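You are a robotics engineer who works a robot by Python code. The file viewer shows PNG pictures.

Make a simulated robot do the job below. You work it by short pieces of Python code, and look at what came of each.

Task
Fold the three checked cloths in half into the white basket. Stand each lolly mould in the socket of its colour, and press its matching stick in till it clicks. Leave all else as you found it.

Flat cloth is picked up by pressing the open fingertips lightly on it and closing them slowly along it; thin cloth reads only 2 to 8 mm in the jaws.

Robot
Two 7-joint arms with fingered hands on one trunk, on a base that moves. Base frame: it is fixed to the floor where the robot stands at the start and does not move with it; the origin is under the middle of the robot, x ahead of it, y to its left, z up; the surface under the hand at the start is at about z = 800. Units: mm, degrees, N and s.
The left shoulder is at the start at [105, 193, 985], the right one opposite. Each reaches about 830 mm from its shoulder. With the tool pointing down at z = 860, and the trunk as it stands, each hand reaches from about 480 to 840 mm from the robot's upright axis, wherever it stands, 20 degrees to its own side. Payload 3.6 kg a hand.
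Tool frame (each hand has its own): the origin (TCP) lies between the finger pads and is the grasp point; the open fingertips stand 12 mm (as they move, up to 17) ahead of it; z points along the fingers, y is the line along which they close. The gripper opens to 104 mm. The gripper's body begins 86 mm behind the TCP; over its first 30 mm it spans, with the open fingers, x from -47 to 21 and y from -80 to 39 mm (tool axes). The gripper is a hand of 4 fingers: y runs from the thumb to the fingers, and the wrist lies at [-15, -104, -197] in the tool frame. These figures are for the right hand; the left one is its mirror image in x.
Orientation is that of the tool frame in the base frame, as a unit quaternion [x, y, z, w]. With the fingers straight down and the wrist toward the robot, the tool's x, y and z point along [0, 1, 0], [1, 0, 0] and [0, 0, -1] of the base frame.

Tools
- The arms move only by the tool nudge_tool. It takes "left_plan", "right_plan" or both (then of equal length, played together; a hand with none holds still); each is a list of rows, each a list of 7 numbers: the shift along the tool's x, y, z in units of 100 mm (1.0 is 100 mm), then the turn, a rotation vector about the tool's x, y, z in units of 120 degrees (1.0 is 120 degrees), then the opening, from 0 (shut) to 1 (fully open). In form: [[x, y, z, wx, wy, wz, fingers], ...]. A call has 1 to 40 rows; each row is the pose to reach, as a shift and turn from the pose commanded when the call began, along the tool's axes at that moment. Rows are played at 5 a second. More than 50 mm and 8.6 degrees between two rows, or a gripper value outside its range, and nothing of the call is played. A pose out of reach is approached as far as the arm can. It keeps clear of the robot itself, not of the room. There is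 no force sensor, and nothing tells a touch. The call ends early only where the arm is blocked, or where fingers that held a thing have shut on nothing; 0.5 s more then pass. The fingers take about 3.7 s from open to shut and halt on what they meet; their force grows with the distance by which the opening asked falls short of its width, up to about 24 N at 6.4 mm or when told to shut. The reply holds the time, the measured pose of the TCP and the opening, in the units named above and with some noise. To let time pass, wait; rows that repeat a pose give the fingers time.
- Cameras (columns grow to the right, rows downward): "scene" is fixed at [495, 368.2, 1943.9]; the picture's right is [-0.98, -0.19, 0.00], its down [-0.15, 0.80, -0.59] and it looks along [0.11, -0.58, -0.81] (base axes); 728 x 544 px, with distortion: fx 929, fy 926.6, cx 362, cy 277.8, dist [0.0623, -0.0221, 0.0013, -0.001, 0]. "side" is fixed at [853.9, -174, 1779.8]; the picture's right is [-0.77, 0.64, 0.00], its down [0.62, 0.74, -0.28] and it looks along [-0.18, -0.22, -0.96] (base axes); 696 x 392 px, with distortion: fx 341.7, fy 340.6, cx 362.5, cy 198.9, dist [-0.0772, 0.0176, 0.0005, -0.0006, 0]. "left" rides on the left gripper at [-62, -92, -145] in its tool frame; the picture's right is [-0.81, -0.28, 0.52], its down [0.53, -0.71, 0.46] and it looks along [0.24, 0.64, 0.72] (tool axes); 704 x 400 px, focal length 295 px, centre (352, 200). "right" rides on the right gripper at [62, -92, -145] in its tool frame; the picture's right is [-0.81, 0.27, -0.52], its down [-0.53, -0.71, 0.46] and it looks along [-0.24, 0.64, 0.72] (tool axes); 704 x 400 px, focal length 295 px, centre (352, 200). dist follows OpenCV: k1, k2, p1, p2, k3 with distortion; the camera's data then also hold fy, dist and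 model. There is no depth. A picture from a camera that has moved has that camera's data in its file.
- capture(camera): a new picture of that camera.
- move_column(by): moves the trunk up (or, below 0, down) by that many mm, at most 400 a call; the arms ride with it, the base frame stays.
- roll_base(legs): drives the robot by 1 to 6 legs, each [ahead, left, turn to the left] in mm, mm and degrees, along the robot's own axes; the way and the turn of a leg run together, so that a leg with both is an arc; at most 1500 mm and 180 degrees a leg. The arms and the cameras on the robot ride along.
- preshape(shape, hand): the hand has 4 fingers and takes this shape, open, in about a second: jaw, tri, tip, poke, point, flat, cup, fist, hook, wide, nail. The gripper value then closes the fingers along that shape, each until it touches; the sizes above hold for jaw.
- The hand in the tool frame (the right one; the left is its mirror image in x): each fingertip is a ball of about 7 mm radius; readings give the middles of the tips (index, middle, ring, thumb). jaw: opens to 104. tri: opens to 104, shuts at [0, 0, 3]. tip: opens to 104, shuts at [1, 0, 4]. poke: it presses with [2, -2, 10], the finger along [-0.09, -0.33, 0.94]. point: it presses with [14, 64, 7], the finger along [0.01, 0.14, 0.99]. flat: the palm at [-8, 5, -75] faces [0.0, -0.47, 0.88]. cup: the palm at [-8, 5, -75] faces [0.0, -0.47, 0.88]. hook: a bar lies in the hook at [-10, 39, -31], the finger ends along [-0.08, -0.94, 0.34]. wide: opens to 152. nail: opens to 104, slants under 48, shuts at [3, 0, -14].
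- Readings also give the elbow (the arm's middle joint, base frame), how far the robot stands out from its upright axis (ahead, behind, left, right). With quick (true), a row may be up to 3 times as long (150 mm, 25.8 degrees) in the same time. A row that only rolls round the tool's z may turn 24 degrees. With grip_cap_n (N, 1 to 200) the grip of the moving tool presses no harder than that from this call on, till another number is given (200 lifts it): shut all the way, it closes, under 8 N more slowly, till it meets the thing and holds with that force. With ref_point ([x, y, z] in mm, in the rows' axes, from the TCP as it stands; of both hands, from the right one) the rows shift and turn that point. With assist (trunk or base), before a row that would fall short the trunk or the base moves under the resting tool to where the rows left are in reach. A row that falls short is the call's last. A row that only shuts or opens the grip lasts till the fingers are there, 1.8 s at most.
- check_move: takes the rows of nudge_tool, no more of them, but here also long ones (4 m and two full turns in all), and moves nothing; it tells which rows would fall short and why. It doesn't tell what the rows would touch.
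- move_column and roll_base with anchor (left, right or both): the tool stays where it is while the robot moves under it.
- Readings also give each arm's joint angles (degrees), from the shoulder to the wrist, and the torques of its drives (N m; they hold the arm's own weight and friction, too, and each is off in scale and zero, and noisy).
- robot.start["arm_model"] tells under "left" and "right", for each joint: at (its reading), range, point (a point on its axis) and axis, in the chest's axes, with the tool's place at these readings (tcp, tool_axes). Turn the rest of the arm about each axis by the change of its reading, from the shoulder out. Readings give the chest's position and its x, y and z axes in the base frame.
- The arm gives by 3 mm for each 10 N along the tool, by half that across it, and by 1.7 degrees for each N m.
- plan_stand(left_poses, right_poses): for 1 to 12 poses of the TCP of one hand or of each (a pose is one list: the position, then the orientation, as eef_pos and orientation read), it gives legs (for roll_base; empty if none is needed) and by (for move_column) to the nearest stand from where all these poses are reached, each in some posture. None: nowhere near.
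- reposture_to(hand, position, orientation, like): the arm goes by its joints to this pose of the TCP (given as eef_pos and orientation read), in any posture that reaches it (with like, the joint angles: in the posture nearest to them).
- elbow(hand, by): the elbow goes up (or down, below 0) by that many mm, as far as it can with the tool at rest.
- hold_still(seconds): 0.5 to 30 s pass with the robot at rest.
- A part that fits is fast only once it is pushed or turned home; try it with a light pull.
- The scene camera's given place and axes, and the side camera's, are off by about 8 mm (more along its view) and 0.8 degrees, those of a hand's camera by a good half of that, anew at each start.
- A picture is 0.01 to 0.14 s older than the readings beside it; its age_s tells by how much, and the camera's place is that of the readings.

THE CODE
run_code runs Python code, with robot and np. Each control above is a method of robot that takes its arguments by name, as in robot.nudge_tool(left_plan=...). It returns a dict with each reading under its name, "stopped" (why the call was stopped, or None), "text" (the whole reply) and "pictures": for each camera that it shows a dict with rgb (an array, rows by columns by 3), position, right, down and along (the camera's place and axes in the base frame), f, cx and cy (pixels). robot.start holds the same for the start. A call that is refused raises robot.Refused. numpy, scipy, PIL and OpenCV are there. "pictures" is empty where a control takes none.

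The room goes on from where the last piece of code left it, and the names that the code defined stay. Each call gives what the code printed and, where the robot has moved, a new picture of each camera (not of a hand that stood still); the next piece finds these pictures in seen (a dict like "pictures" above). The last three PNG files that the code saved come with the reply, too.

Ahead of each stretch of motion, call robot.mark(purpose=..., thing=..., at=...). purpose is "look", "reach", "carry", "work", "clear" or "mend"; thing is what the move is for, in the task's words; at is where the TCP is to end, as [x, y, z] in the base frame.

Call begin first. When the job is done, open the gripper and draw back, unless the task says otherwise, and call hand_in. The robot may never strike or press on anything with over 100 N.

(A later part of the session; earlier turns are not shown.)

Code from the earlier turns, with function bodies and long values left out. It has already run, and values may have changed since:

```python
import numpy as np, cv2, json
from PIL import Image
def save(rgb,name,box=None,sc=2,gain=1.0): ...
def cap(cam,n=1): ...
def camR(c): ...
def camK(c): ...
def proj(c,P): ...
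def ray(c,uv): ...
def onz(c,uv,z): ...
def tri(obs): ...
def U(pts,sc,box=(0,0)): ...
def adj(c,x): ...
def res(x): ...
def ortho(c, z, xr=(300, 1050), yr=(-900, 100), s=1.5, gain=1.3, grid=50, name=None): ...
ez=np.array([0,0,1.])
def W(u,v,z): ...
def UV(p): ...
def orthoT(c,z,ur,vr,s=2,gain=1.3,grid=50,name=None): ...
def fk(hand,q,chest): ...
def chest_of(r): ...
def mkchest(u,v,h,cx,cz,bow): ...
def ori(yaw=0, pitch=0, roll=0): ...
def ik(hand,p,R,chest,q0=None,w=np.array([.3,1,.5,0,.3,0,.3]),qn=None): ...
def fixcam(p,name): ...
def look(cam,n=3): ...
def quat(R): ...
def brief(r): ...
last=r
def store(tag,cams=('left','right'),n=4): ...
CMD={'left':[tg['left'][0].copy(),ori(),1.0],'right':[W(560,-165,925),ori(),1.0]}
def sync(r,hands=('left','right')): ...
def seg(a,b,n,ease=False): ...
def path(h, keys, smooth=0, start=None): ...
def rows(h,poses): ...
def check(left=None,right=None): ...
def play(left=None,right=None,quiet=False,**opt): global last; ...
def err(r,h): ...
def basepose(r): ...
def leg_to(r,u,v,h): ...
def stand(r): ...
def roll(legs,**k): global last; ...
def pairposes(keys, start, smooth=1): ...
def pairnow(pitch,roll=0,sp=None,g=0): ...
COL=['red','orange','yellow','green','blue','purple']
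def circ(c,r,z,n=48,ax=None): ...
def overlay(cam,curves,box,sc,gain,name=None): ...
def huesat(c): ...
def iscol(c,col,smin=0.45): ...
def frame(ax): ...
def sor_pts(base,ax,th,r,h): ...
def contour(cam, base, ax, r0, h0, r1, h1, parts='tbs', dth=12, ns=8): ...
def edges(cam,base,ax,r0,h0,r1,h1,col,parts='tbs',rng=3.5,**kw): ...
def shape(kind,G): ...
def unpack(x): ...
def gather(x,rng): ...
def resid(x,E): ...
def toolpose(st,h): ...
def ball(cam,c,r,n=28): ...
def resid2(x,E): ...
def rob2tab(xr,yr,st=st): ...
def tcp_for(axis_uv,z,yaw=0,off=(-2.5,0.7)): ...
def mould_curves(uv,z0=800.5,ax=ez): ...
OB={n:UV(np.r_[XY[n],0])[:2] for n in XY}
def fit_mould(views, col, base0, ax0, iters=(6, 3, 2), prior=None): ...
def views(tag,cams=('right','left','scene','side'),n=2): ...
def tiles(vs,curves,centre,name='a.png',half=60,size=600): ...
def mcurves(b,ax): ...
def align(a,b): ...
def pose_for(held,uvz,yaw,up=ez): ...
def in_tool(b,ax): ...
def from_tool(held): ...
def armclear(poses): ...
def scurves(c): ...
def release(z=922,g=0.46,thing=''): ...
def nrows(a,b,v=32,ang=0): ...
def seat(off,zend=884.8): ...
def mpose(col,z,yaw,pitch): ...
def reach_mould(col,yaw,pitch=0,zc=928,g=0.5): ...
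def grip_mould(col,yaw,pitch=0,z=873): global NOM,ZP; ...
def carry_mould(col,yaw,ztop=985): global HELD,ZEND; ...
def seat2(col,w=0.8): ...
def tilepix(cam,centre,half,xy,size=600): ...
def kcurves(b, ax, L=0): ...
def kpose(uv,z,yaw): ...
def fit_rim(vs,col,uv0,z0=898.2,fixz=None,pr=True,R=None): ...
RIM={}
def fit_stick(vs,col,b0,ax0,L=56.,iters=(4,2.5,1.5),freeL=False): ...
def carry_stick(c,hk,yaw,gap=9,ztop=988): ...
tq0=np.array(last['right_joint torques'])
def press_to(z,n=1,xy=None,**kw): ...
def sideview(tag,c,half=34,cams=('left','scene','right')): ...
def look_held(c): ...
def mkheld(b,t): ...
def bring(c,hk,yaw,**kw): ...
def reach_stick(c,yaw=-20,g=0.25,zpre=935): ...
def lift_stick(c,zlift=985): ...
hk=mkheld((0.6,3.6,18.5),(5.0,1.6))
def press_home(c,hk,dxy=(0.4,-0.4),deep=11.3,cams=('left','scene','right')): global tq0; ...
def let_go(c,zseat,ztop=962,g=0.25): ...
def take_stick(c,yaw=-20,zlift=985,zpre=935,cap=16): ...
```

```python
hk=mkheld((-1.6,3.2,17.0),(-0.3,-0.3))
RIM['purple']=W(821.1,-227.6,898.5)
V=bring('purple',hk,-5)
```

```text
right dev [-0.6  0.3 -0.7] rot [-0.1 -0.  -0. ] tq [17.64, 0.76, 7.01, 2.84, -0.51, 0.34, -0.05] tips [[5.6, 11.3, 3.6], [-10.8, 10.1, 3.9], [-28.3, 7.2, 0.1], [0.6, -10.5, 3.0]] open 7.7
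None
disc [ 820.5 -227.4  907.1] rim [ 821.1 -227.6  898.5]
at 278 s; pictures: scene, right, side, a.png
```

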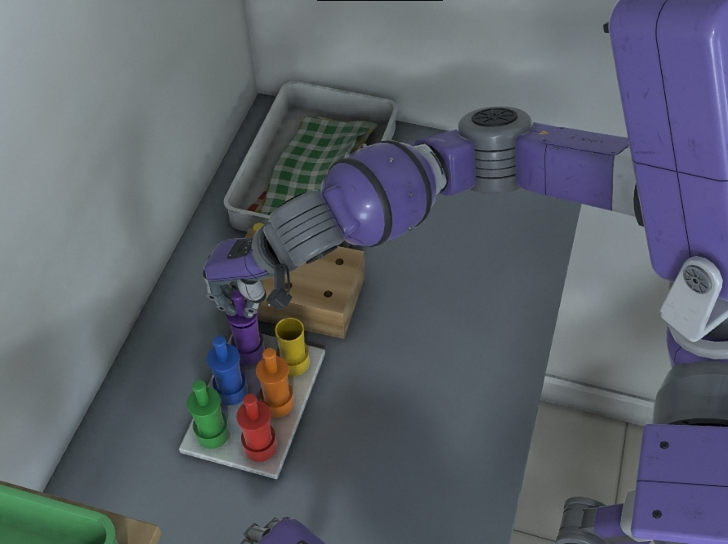

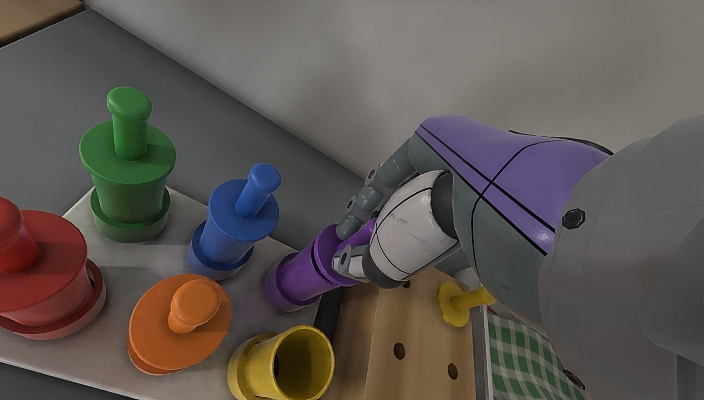

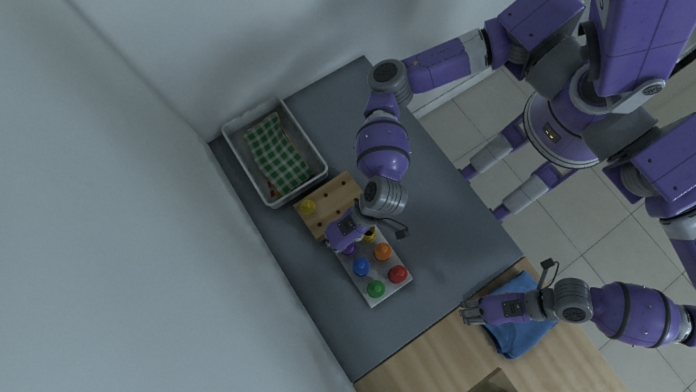

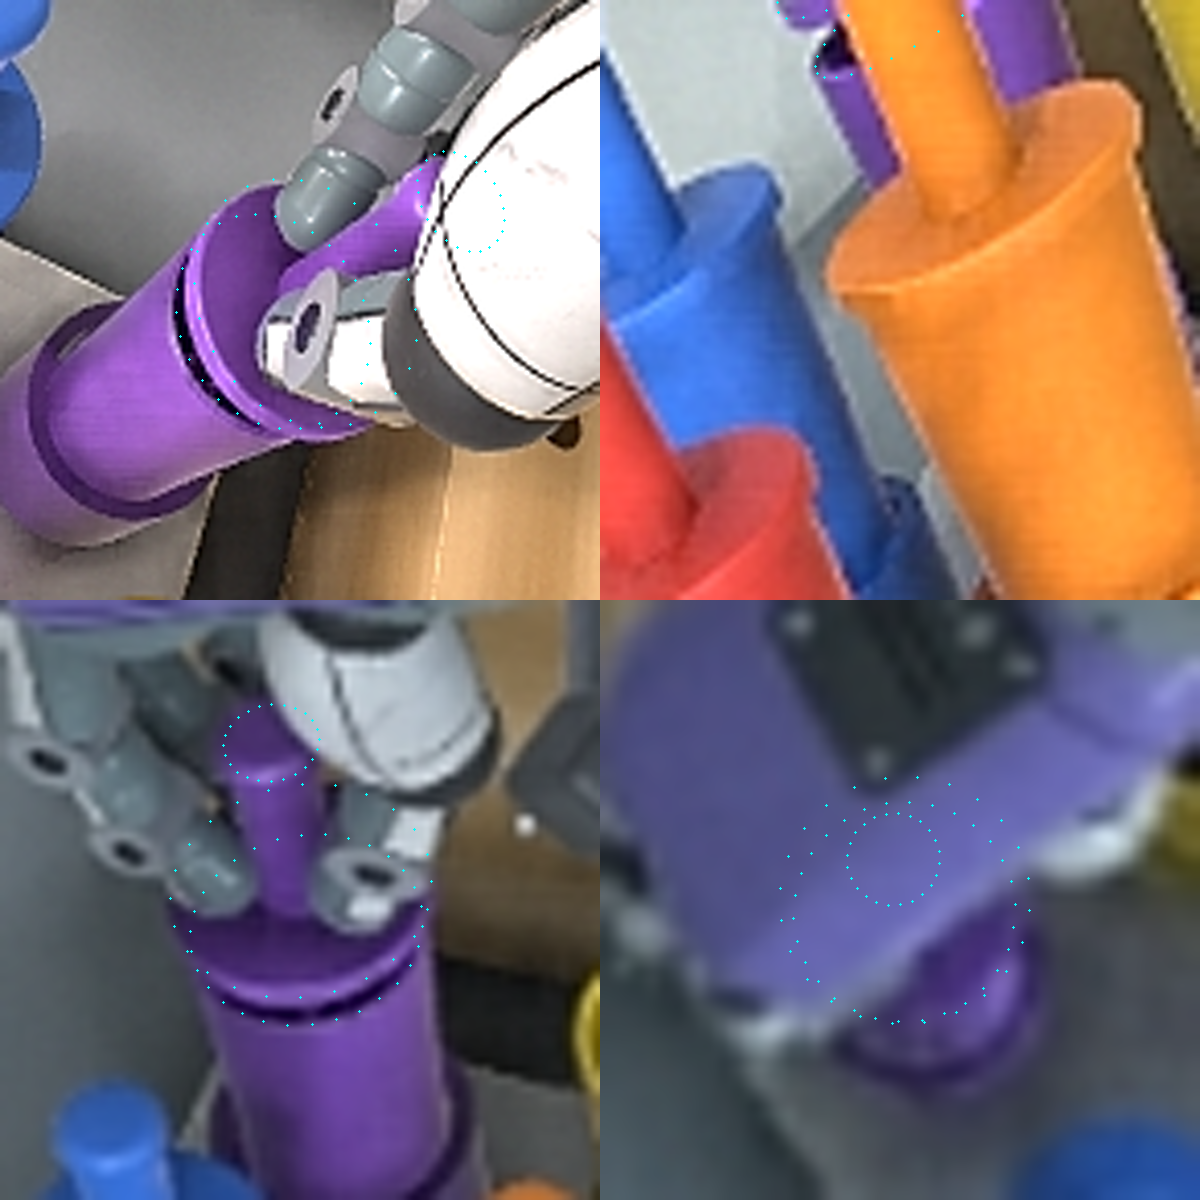

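```python
def press_home(c,hk,dxy=(0.4,-0.4),deep=11.6,cams=('left','scene','right'),pull=8.5):
    global tq0
    p=UV(CMD['right'][0])+np.r_[dxy,0]; tq0=np.array(last['right_joint torques']); zc=p[2]-9
    robot.mark(purpose='work',thing=c+' stick',at=W(p[0],p[1],zc).round().tolist())
    r=play(right=path('right',[((p[0],p[1],zc+1),None,None,1),((p[0],p[1],zc-deep),None,None,3)]),quiet=True)
    zs=r['right_eef_pos'][2]; print('pressed z',zs,'nominal',zc,'dtq',(np.array(r['right_joint torques'])-tq0).round(1),r['stopped']); err(r,'right')
    dv=zs-CMD['right'][0][2]
    if dv<9.3 and zc-zs<7 and not r['stopped']:
        r=press_to(zs-10.8); zs=r['right_eef_pos'][2]
    V,i1=sideview('p'+c,c,cams=cams)
    if zc-zs>7 or r['stopped']:
        Image.fromarray(i1).save('a.png'); print('CHECK'); return zs
    press_to(zs+pull,2); V,i2=sideview('q'+c,c,cams=cams)
    Image.fromarray(np.vstack([i1,i2])).save('a.png'); return zs
zs=press_home('purple',hk,dxy=(0.2,-0.2))
```

```text
pressed z 914.6 nominal 915.8079113052559 dtq [-9.3  0.6 -5.9 -3.6  1.  -1.  -0.1] None
right dev [-0.1  1.4 10.4] rot [ 0.1 -0.5  0.2] tq [8.3, 1.32, 1.14, -0.8, 0.51, -0.68, -0.18] tips [[6.3, 10.6, 2.6], [-11.1, 9.6, 3.9], [-28.3, 7.2, 0.1], [-0.1, -10.4, 1.8]] open 8.6
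cmd 923.1 z 921.9 dtq [ 1.  -1.1 -0.1 -0.5  0.   0.   0. ] None
right dev [-0.9  0.3 -1.2] rot [-0.1 -0.  -0. ] tq [18.65, -0.37, 6.87, 2.35, -0.46, 0.38, -0.02] tips [[5.8, 12.1, 3.2], [-11.9, 9.2, 3.7], [-28.3, 7.2, 0.1], [2.5, -9.2, 2.2]] open 8.9
at 280 s; pictures: scene, side, a.png
```

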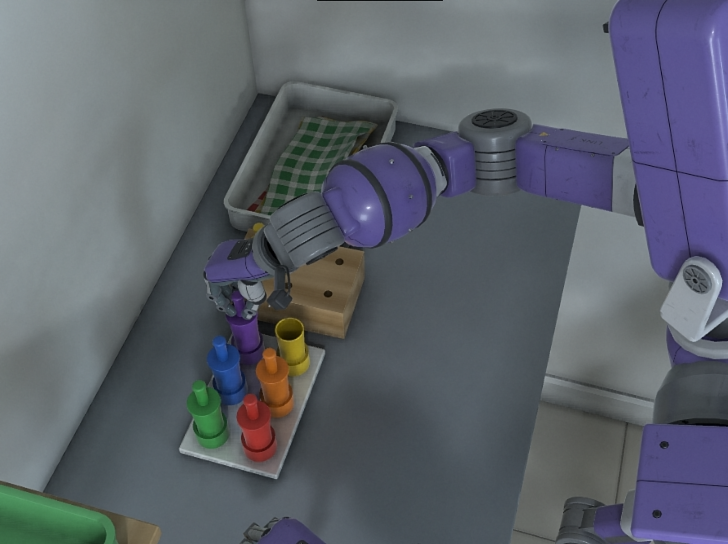

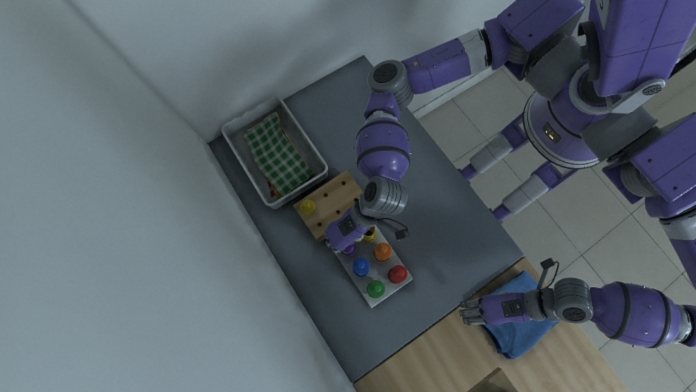

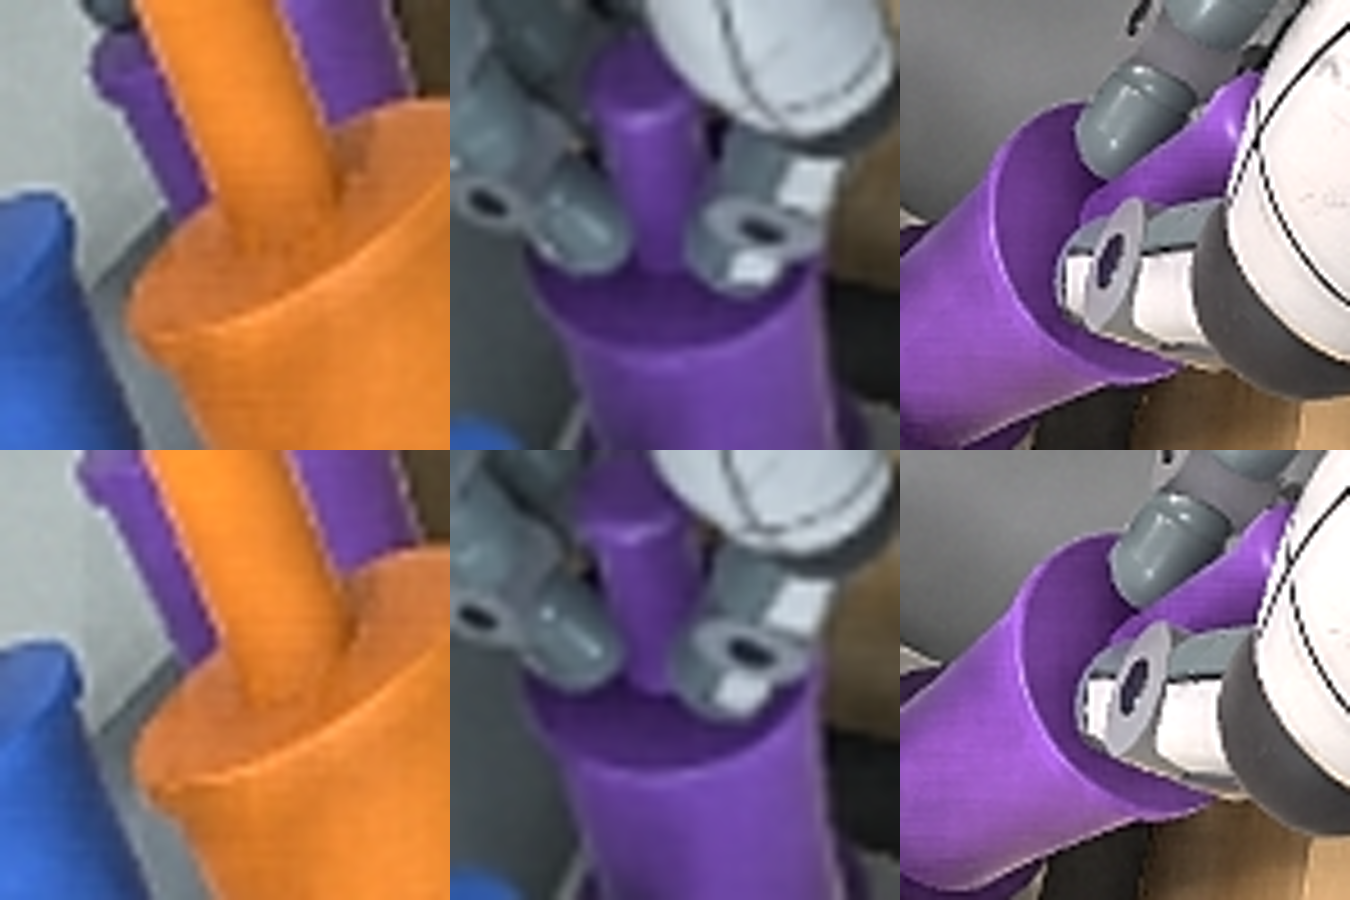

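```python
r=let_go('purple',zs+0.2)
if take_stick('yellow',yaw=-15,zpre=938):
    V,h=look_held('yellow')
    fit_rim(V,'yellow',UV(RIM['yellow'])[:2])
```

```text
None 26.9 [ 817.5 -225.4  961.7]
[array([ 824., -250.,  958.]), array([ 829., -275.,  954.]), array([ 835., -300.,  950.]), array([ 840., -324.,  946.]), array([ 846., -349.,  942.]), array([ 850., -368.,  935.]), array([ 851., -374.,  922.]), array([ 851., -374.,  906.]), array([ 851., -374.,  894.]), array([ 851., -374.,  882.])]
right dev [-0.6  0.7 -0.6] rot [-0.1  0.2  0.2] tq [16.87, 2.44, 6.41, 2.93, -0.45, 0.45, 0.01] tips [[6.3, 20.4, 3.5], [-11.3, 20.5, 3.3], [-27.6, 21.1, -0.3], [-0.2, -21.0, 2.7]] open 26.9
right dev [-0.8  0.6 -0.6] rot [-0.1  0.2  0.2] tq [17.4, 2.42, 6.55, 2.45, -0.47, 0.45, -0.01] tips [[6.5, 11.9, 3.7], [-11.7, 7.1, 4.4], [-28.6, 7.0, 0.9], [0.9, -10.2, 2.0]] open 11.3
right dev [-0.5  1.1 -0.4] rot [-0.1  0.2  0.2] tq [18.46, 1.23, 6.73, 1.92, -0.49, 0.45, -0.06] tips [[6.5, 11.9, 3.7], [-11.7, 7.1, 4.4], [-28.5, 4.4, 1.1], [0.9, -10.2, 2.0]] open 9.8
None
yellow disc [ 852.  -373.7  967.4] tilt [0.8 0.6] L,r [56.   4.1] sd [0.3 0.3 0.6] [0.3 0.3] [('right', 'd', 11), ('right', 'b', 12), ('right', 'h', 8), ('scene', 'd', 6), ('scene', 'b', 13), ('scene', 'h', 9)]
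in tool [-0.6  1.8 17.2] [0.6 0.5]
yellow rim [ 753.2 -226.9  898.6] off [-0.2 -0.3] [('right', 5), ('left', 6), ('scene', 21), ('side', 11)]
at 289 s; pictures: scene, right, side, a.png
```

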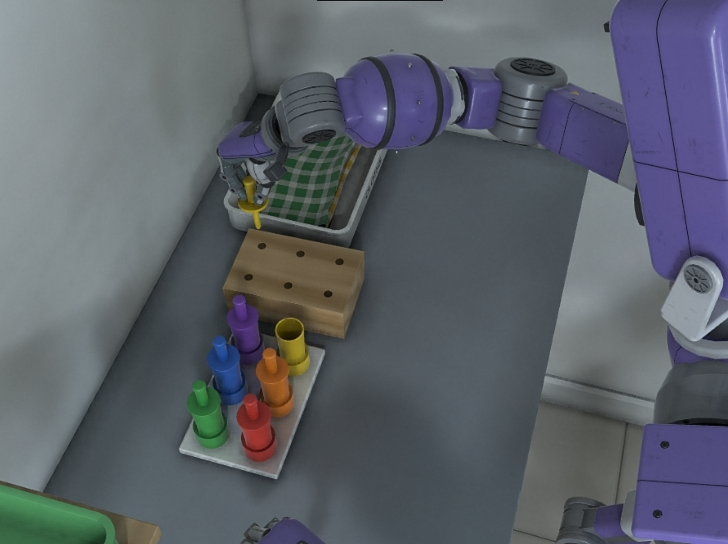

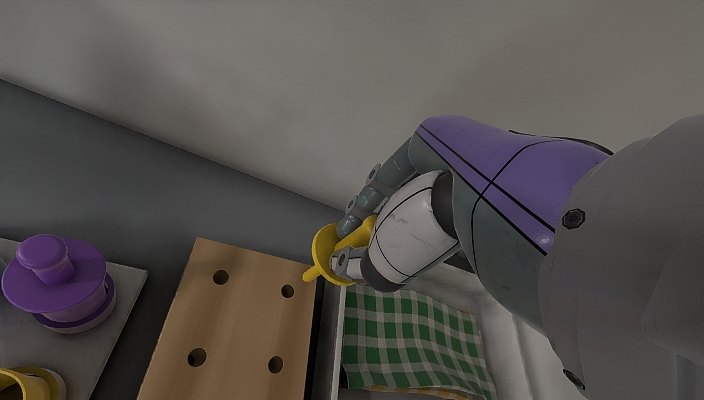

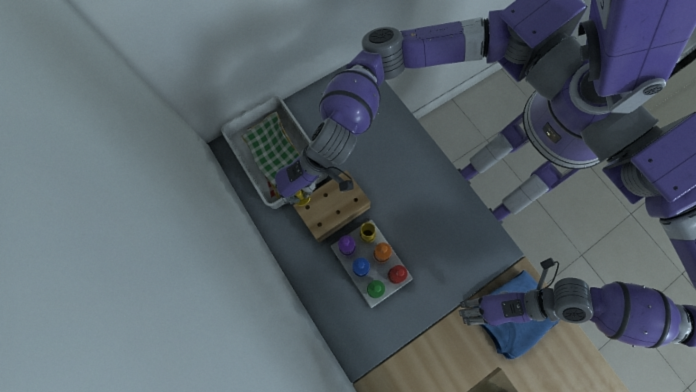

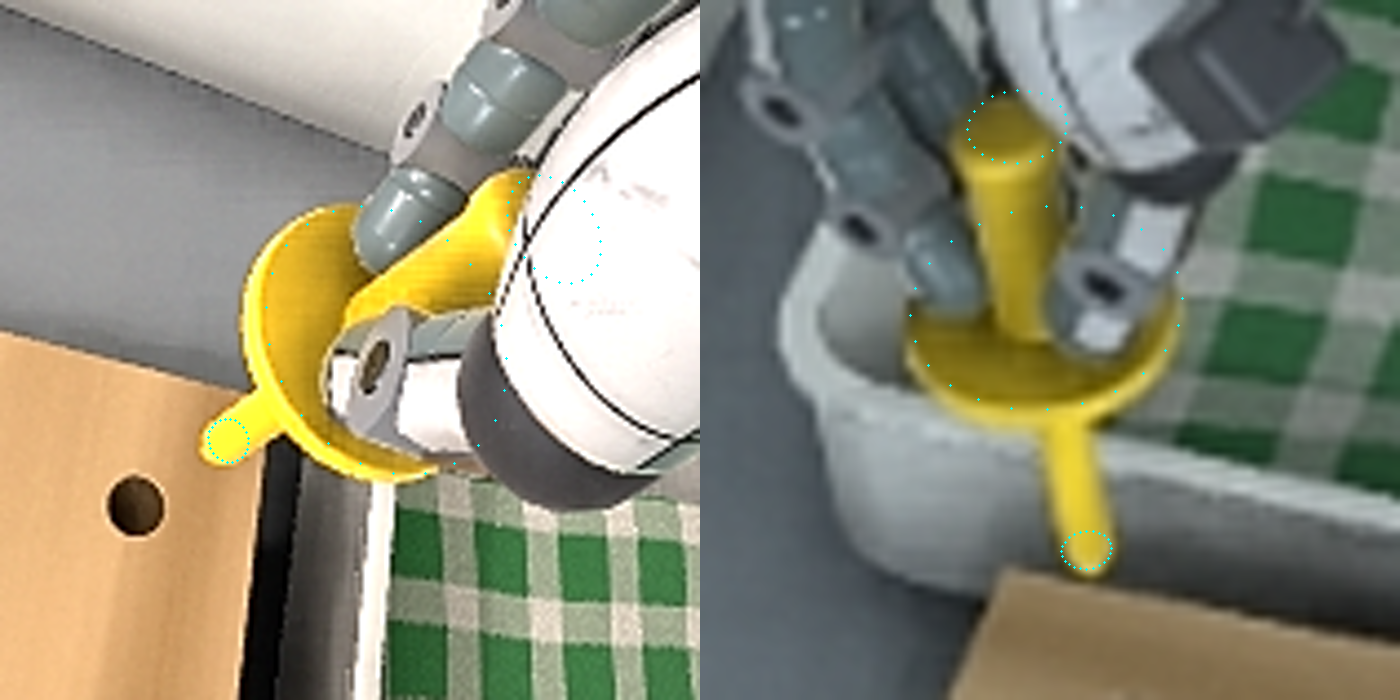

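```python
hk=mkheld((-0.7,2.2,17.0),(0.6,0.7))
RIM['yellow']=W(752.6,-226.4,898.8)
V=bring('yellow',hk,-15)
```

```text
right dev [-0.5  0.4 -0.8] rot [-0.1 -0.   0.2] tq [15.8, 0.59, 6.75, 2.24, -0.69, 0.32, -0.05] tips [[6.2, 10.9, 2.9], [-11.7, 7.1, 4.4], [-27.9, 4.5, 1.2], [0.9, -10.2, 2.0]] open 8.4
None
disc [ 752.1 -226.   907. ] rim [ 752.6 -226.4  898.8]
at 291 s; pictures: scene, right, side, a.png
```

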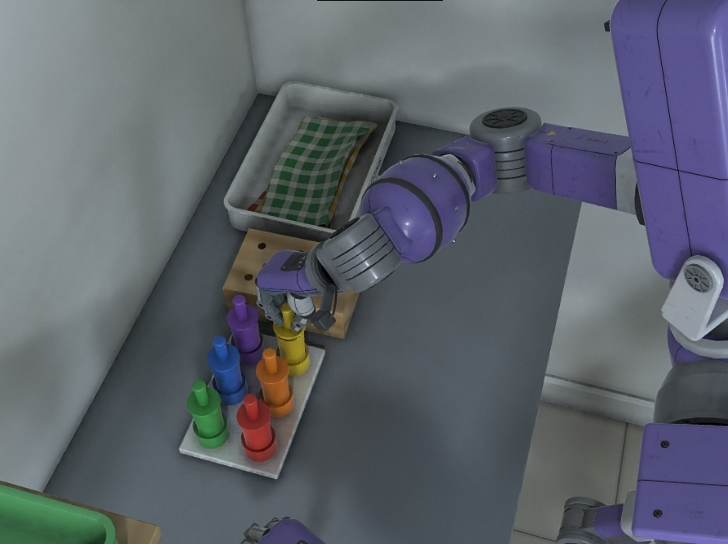

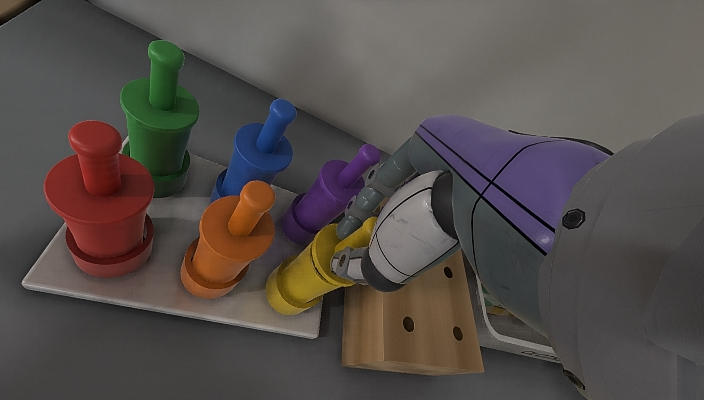

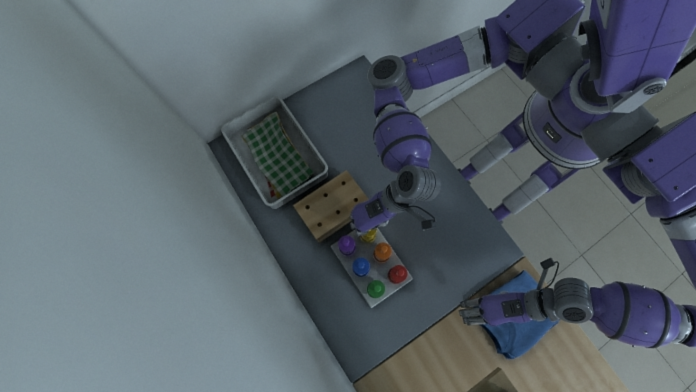

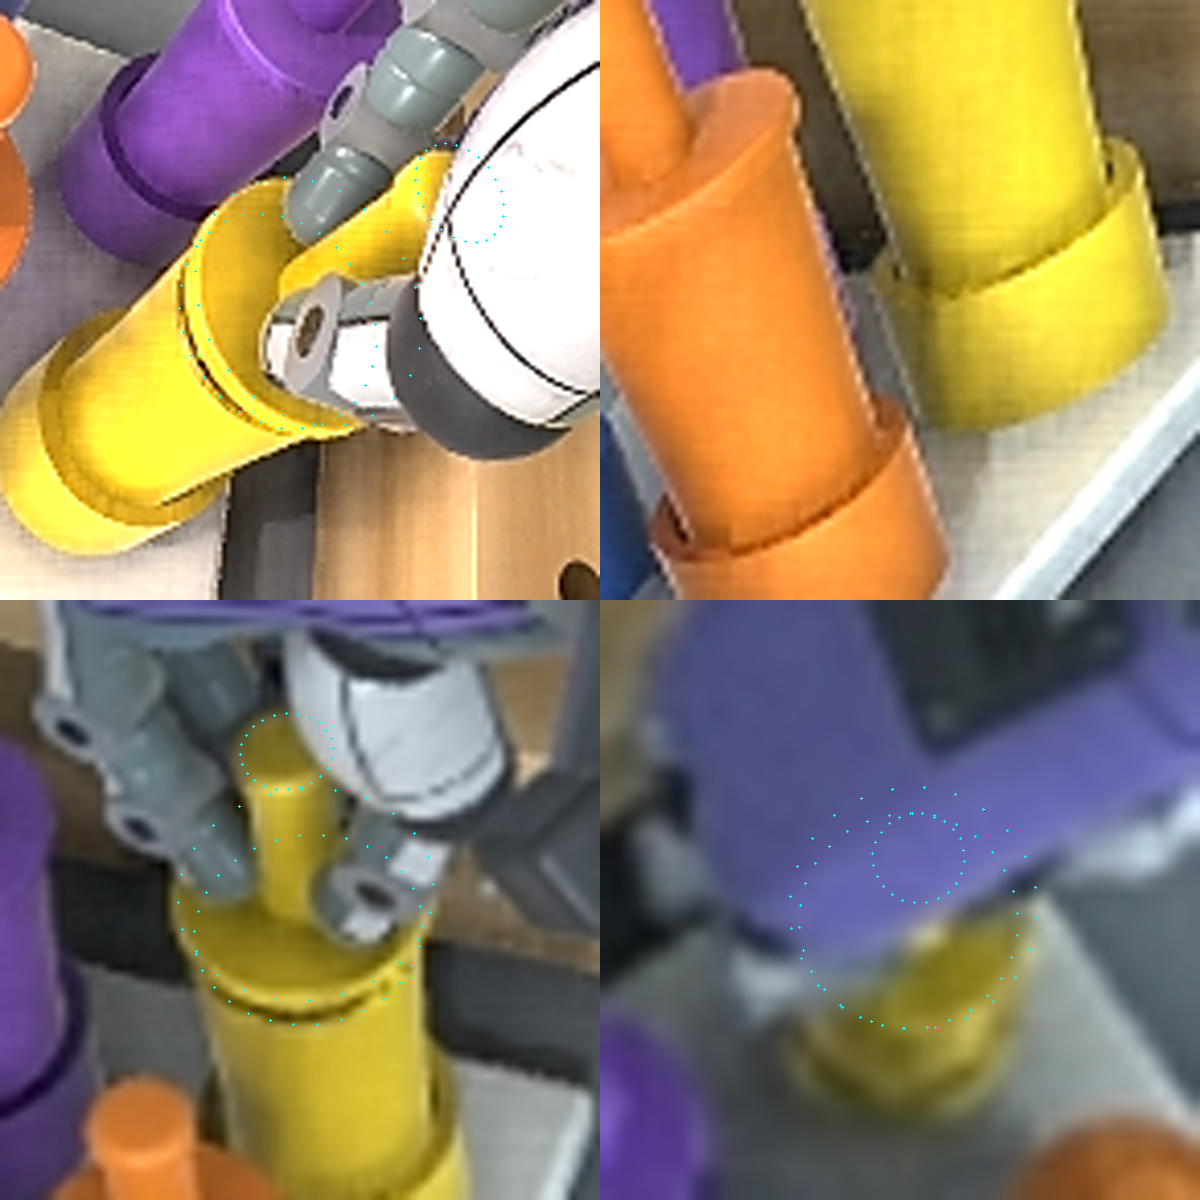

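```python
zs=press_home('yellow',hk,dxy=(0.4,-0.6),pull=10)
```

```text
pressed z 914.4 nominal 915.7782544090198 dtq [-9.1  0.5 -6.1 -2.7  1.8 -0.7 -0.1] None
right dev [ 0.2  1.  10.2] rot [ 0.2 -0.4  0.2] tq [6.66, 1.07, 0.63, -0.46, 1.14, -0.41, -0.16] tips [[6.2, 9.8, 3.1], [-11.6, 5.5, 4.2], [-28.0, 3.9, 0.7], [0.9, -10.2, 2.0]] open 7.7
cmd 924.4 z 924.1 dtq [ 0.7  0.   0.2  0.3  0.1 -0.2 -0. ] None
right dev [-0.5  0.3 -0.3] rot [-0.1 -0.1  0.2] tq [16.49, 0.63, 6.99, 2.52, -0.56, 0.08, -0.06] tips [[6.4, 13.0, 4.1], [-12.1, 3.1, 3.3], [-28.0, 3.9, 0.7], [2.4, -8.1, 2.4]] open 5.5
at 293 s; pictures: scene, right, side, a.png
```

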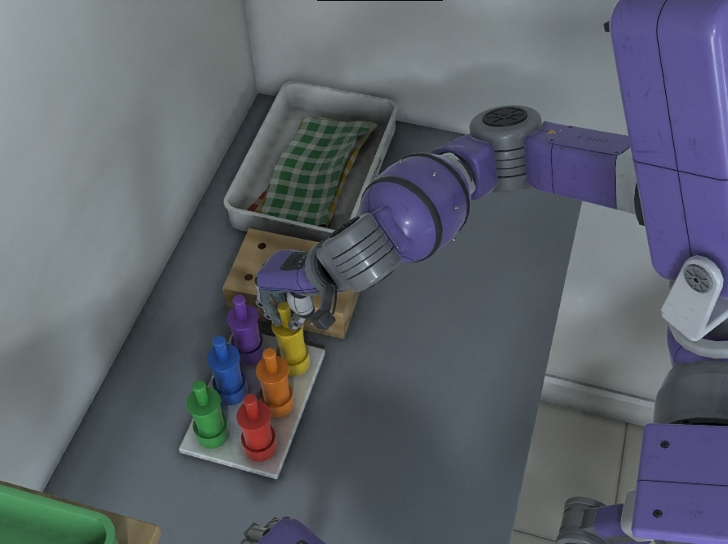

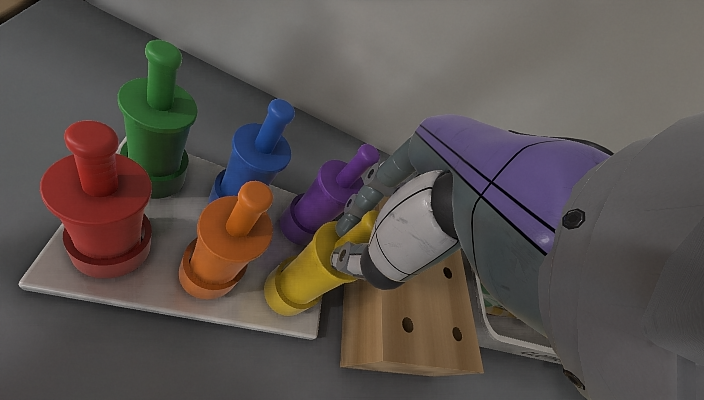

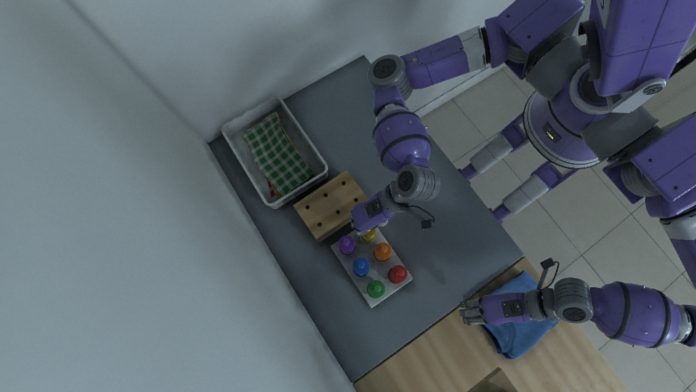

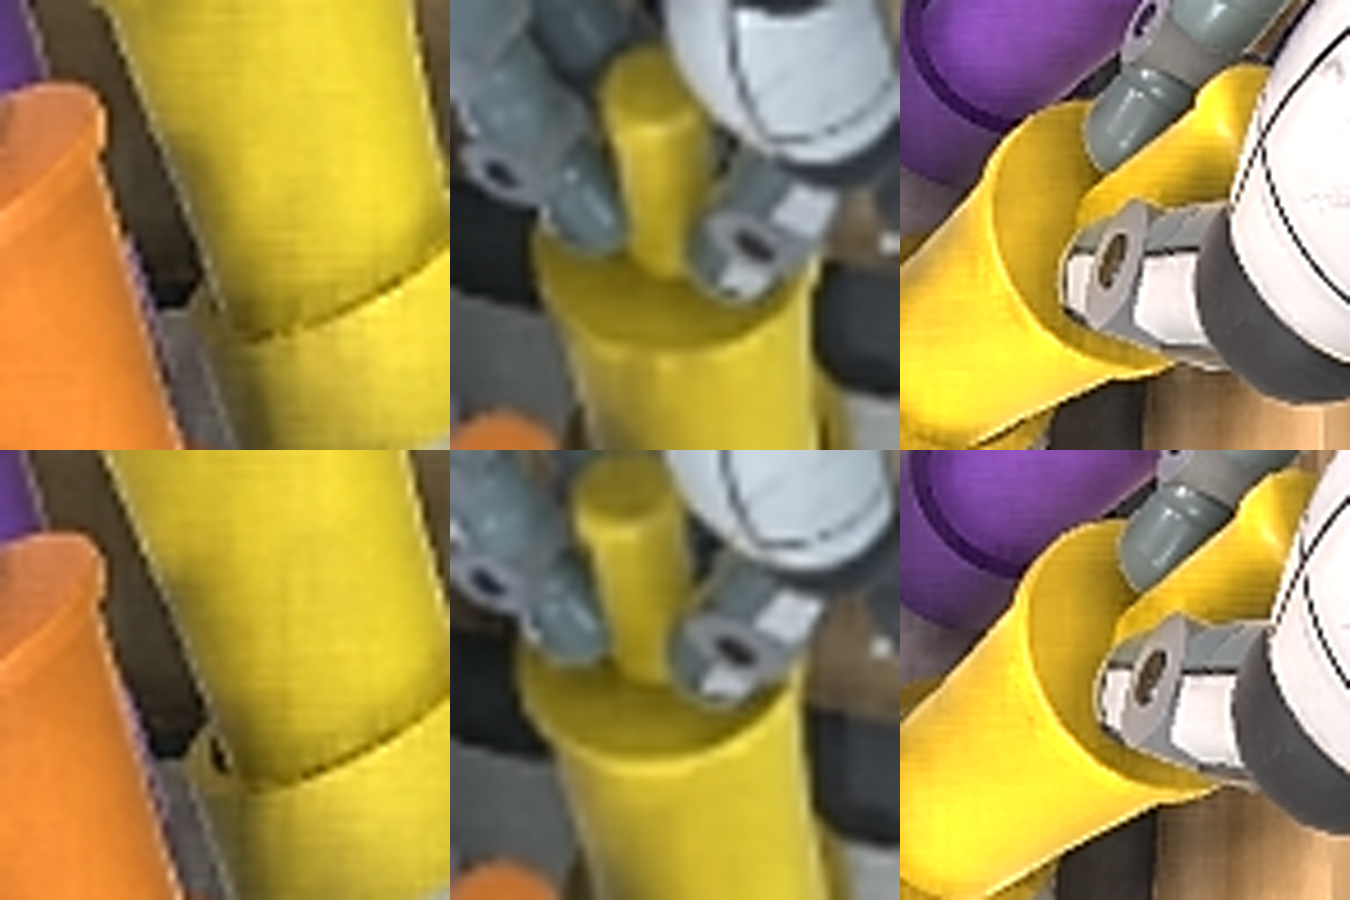

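```python
p=UV(CMD['right'][0])
r=play(right=path('right',[((p[0],p[1],zs+0.3),None,None,2)]),quiet=True); err(r,'right')
end=(630,-300,1010)
robot.mark(purpose='clear',thing='yellow stick',at=W(*end).round().tolist())
pl=path('right',[(None,None,0.27,1),((p[0],p[1],zs+12),None,None,1),((p[0],p[1],966),None,None,2),((p[0]-18,p[1]-11,990),None,0.4,1),(end,ori(-15,10),0.8,4)])
print(check(right=pl))
r=play(right=pl,quiet=True); err(r,'right'); print(r['stopped'])
V=views('fin',n=3)
cur=[]
for c in COL:
    b=W(*OB['s_'+c],898.5); cur+=kcurves(b,ez)
tiles(V,cur,W(787,-158,880),'a.png',half=120,size=700)
tiles(V,[],W(843,-592,830),'b.png',half=200,size=700)
```

```text
right dev [-0.7  0.2  0.9] rot [-0.1 -0.1  0.2] tq [14.48, 0.78, 5.81, 1.89, -0.4, 0.07, -0.05] tips [[6.4, 13.0, 4.1], [-10.1, 2.9, 3.3], [-27.2, 3.9, 1.1], [1.3, -8.1, 2.2]] open 4.6
every row is in reach
right fingertips at the last pose, as now bent (base frame): [[612.0, -358.0, 1008.0], [597.0, -371.0, 1007.0], [591.0, -386.0, 1010.0], [591.0, -355.0, 1007.0]]
right dev [-1.3  0.7 -0.7] rot [0.2 0.1 0.2] tq [11.82, 0.59, 5.98, 0.24, -0.69, -0.14, -0.05] tips [[5.5, 47.5, 3.8], [-10.7, 48.4, 4.2], [-28.3, 48.7, 0.7], [0.4, -47.7, 3.3]] open 81.1
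None
at 298 s; pictures: scene, right, side, a.png, b.png
```

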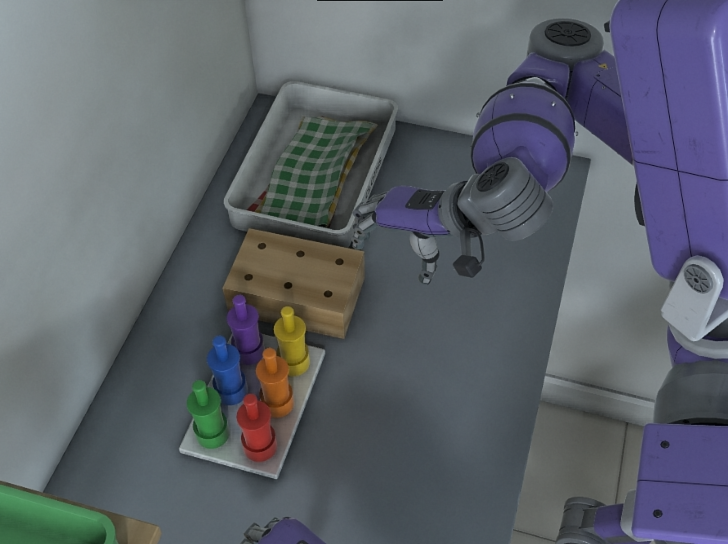

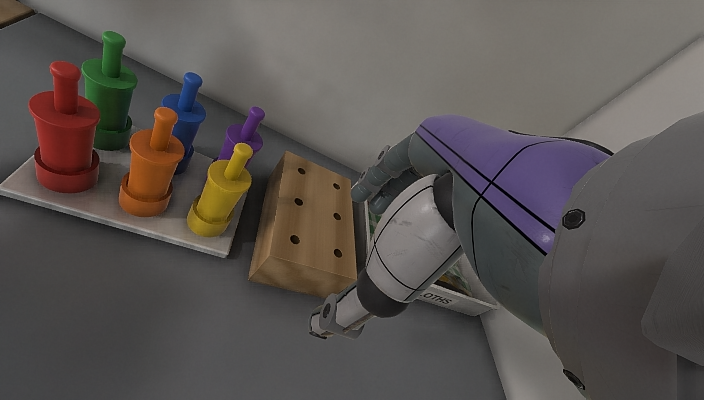

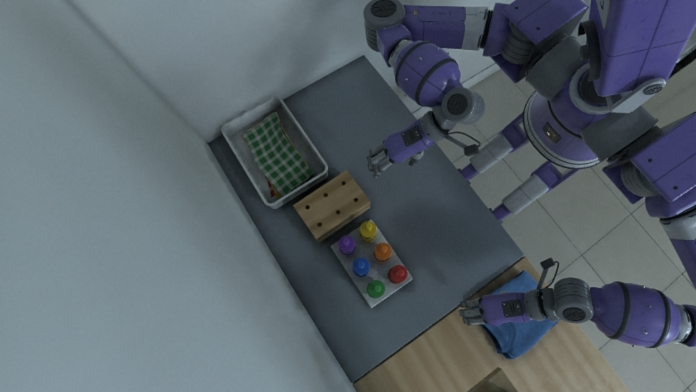

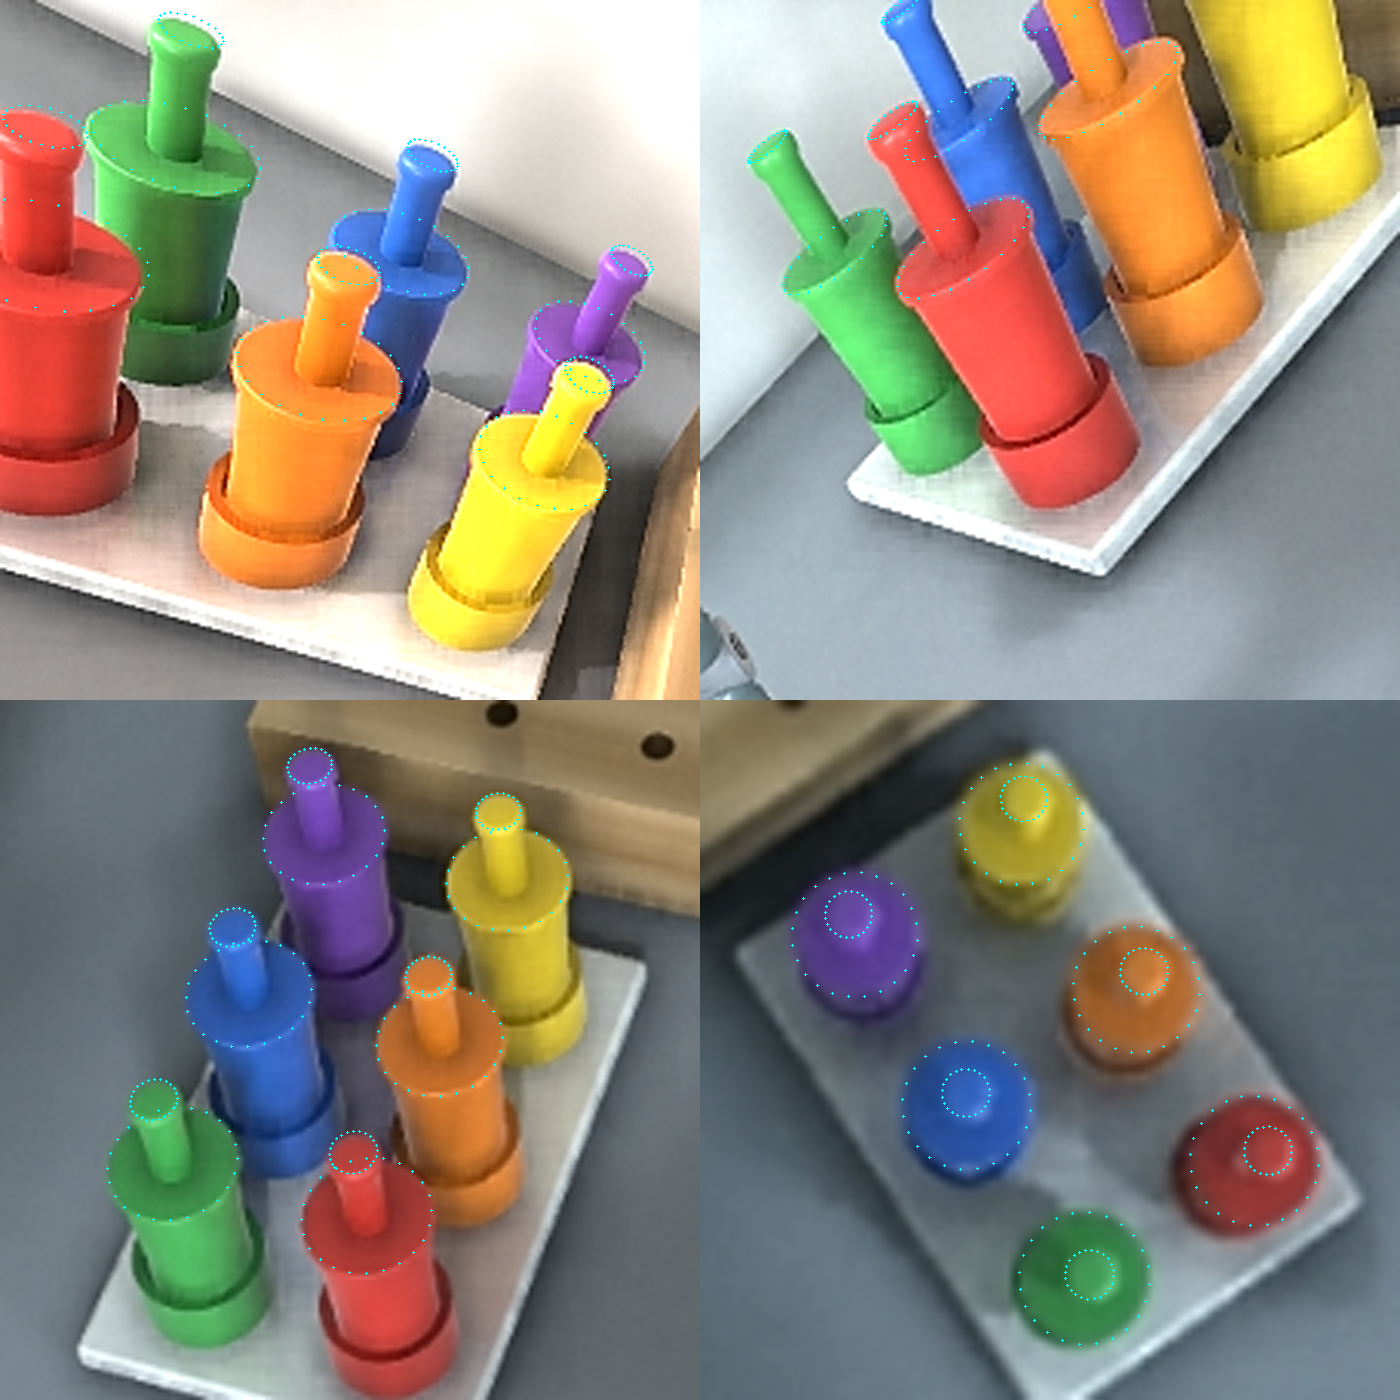

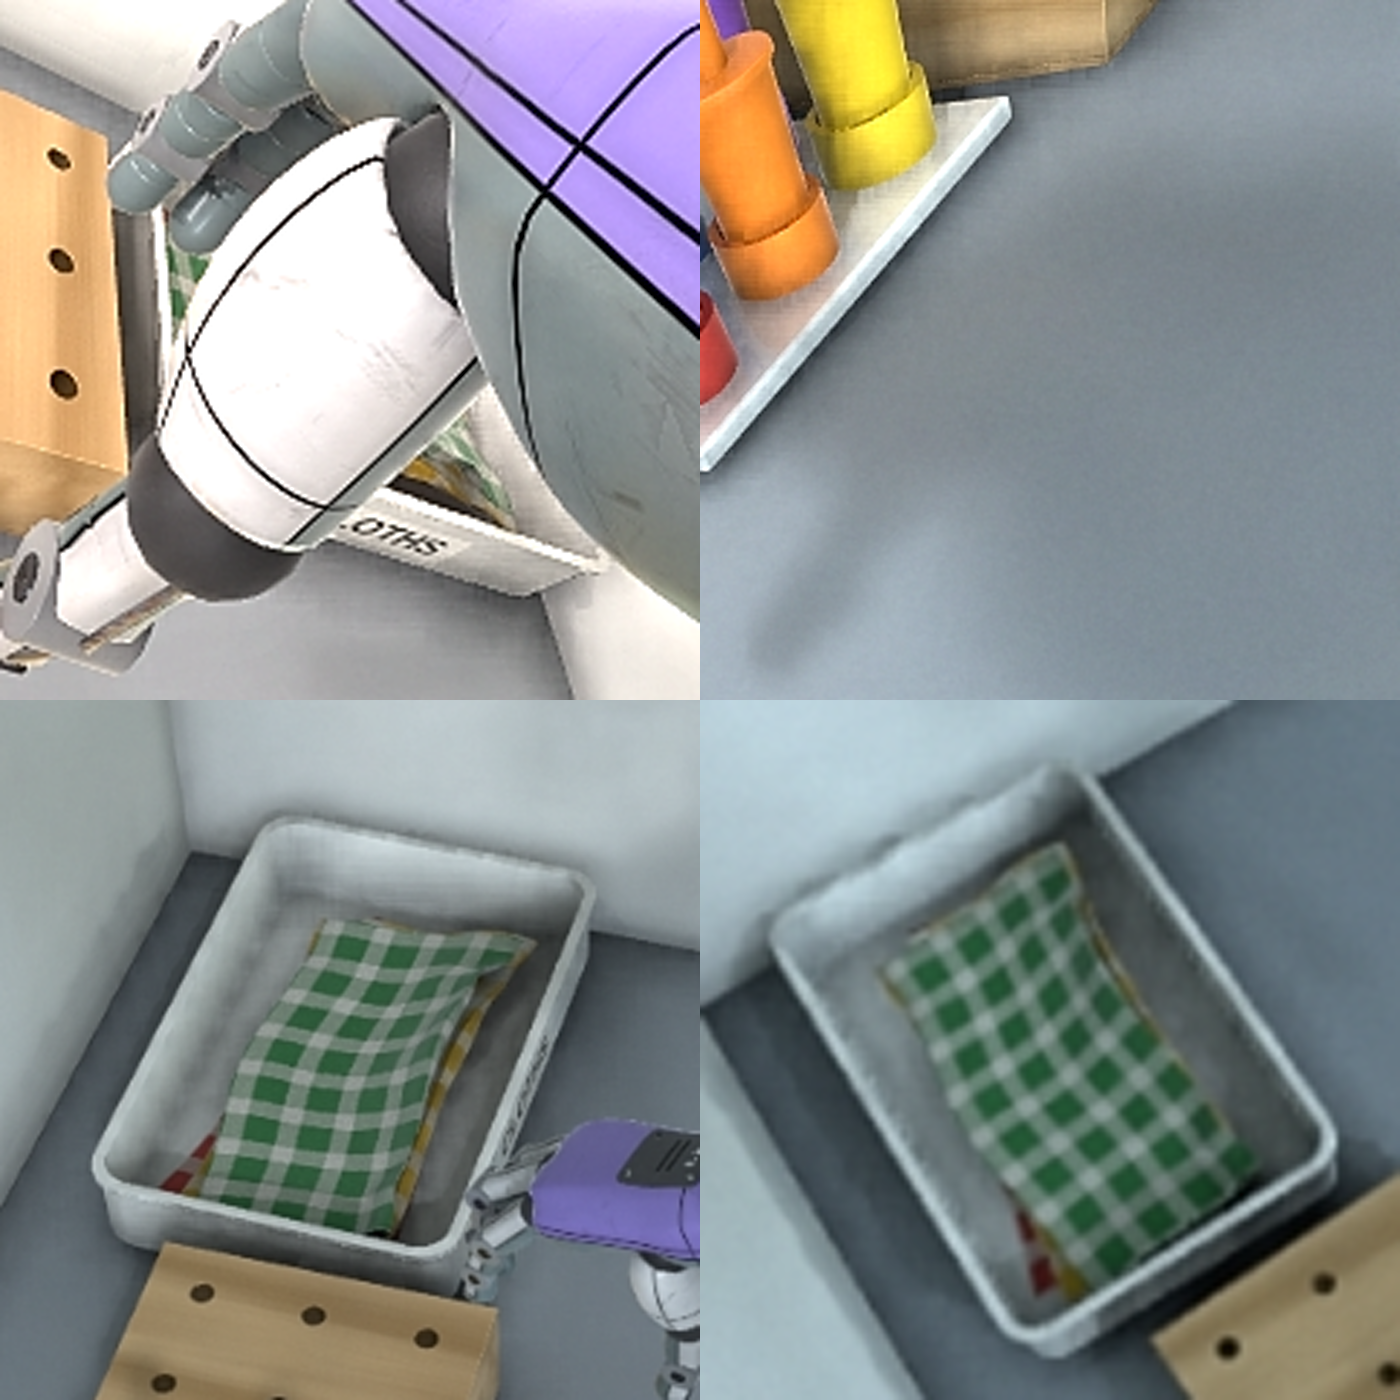

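```python
P0=robot.start['pictures']
def u8(a): return np.clip(a,0,255).astype(np.uint8)
top=np.hstack([u8(P0['scene']['rgb']),u8(V[2]['rgb'])])
bot=np.hstack([cv2.resize(u8(P0['side']['rgb']),(728,410)),cv2.resize(u8(V[3]['rgb']),(728,410))])
Image.fromarray(np.vstack([top,bot])).save('a.png')
print(last['left_opening'],last['right_opening'],UV(np.array(last['left_eef_pos'])),UV(np.array(last['right_eef_pos'])))
```

```text
51.4 81.1 [640.3  79.  906.2] [ 628.7 -299.3 1009.3]
at 298 s; pictures: a.png
```

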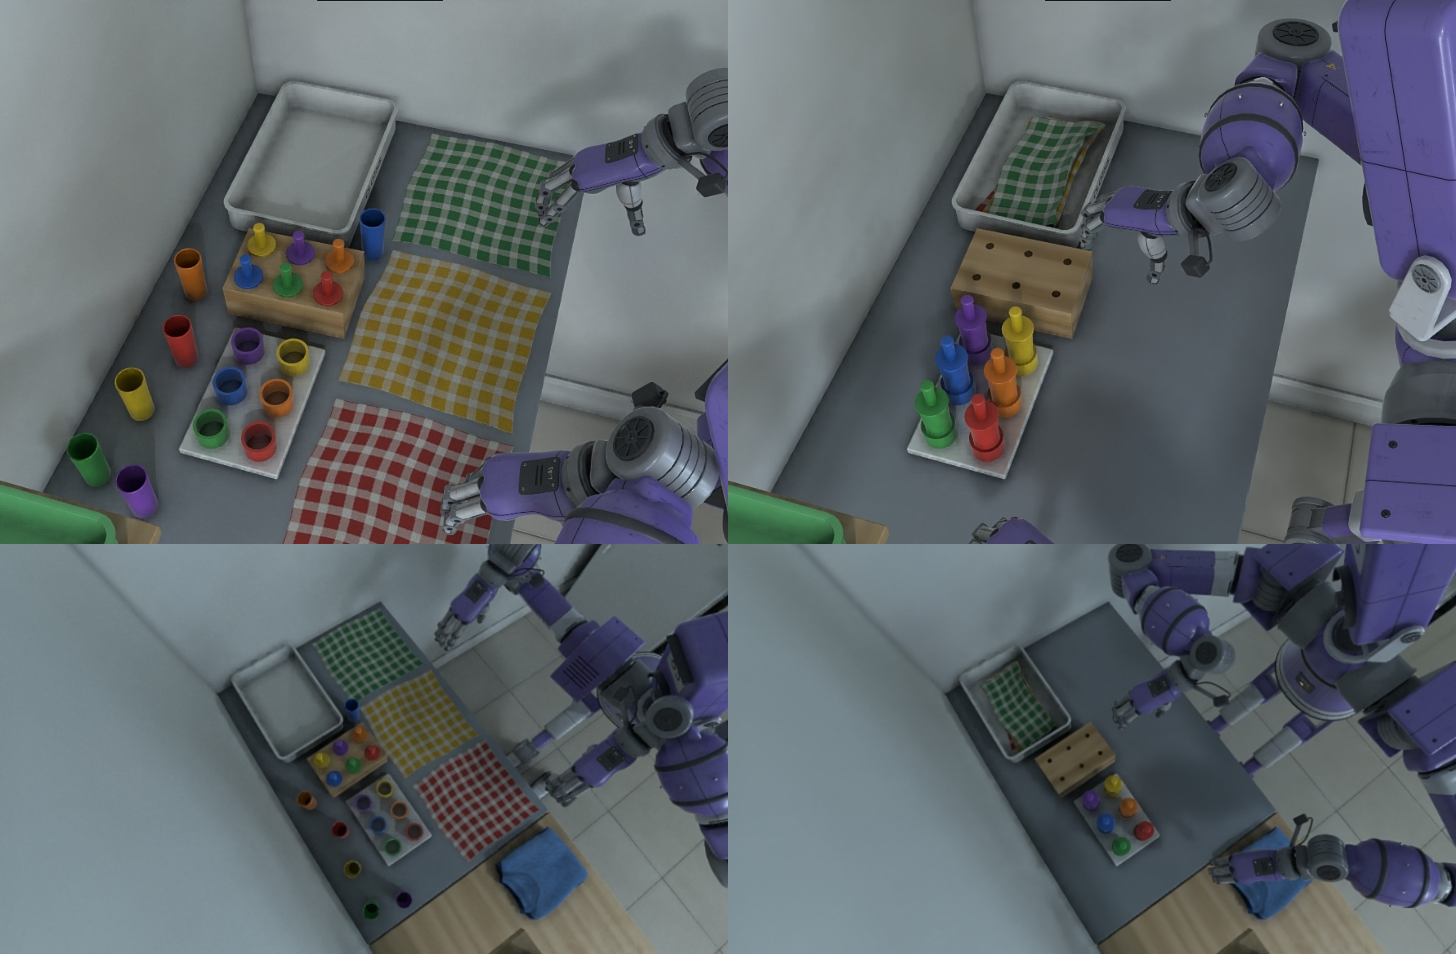

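Request:
hand_in()

```text
Handed in.
```

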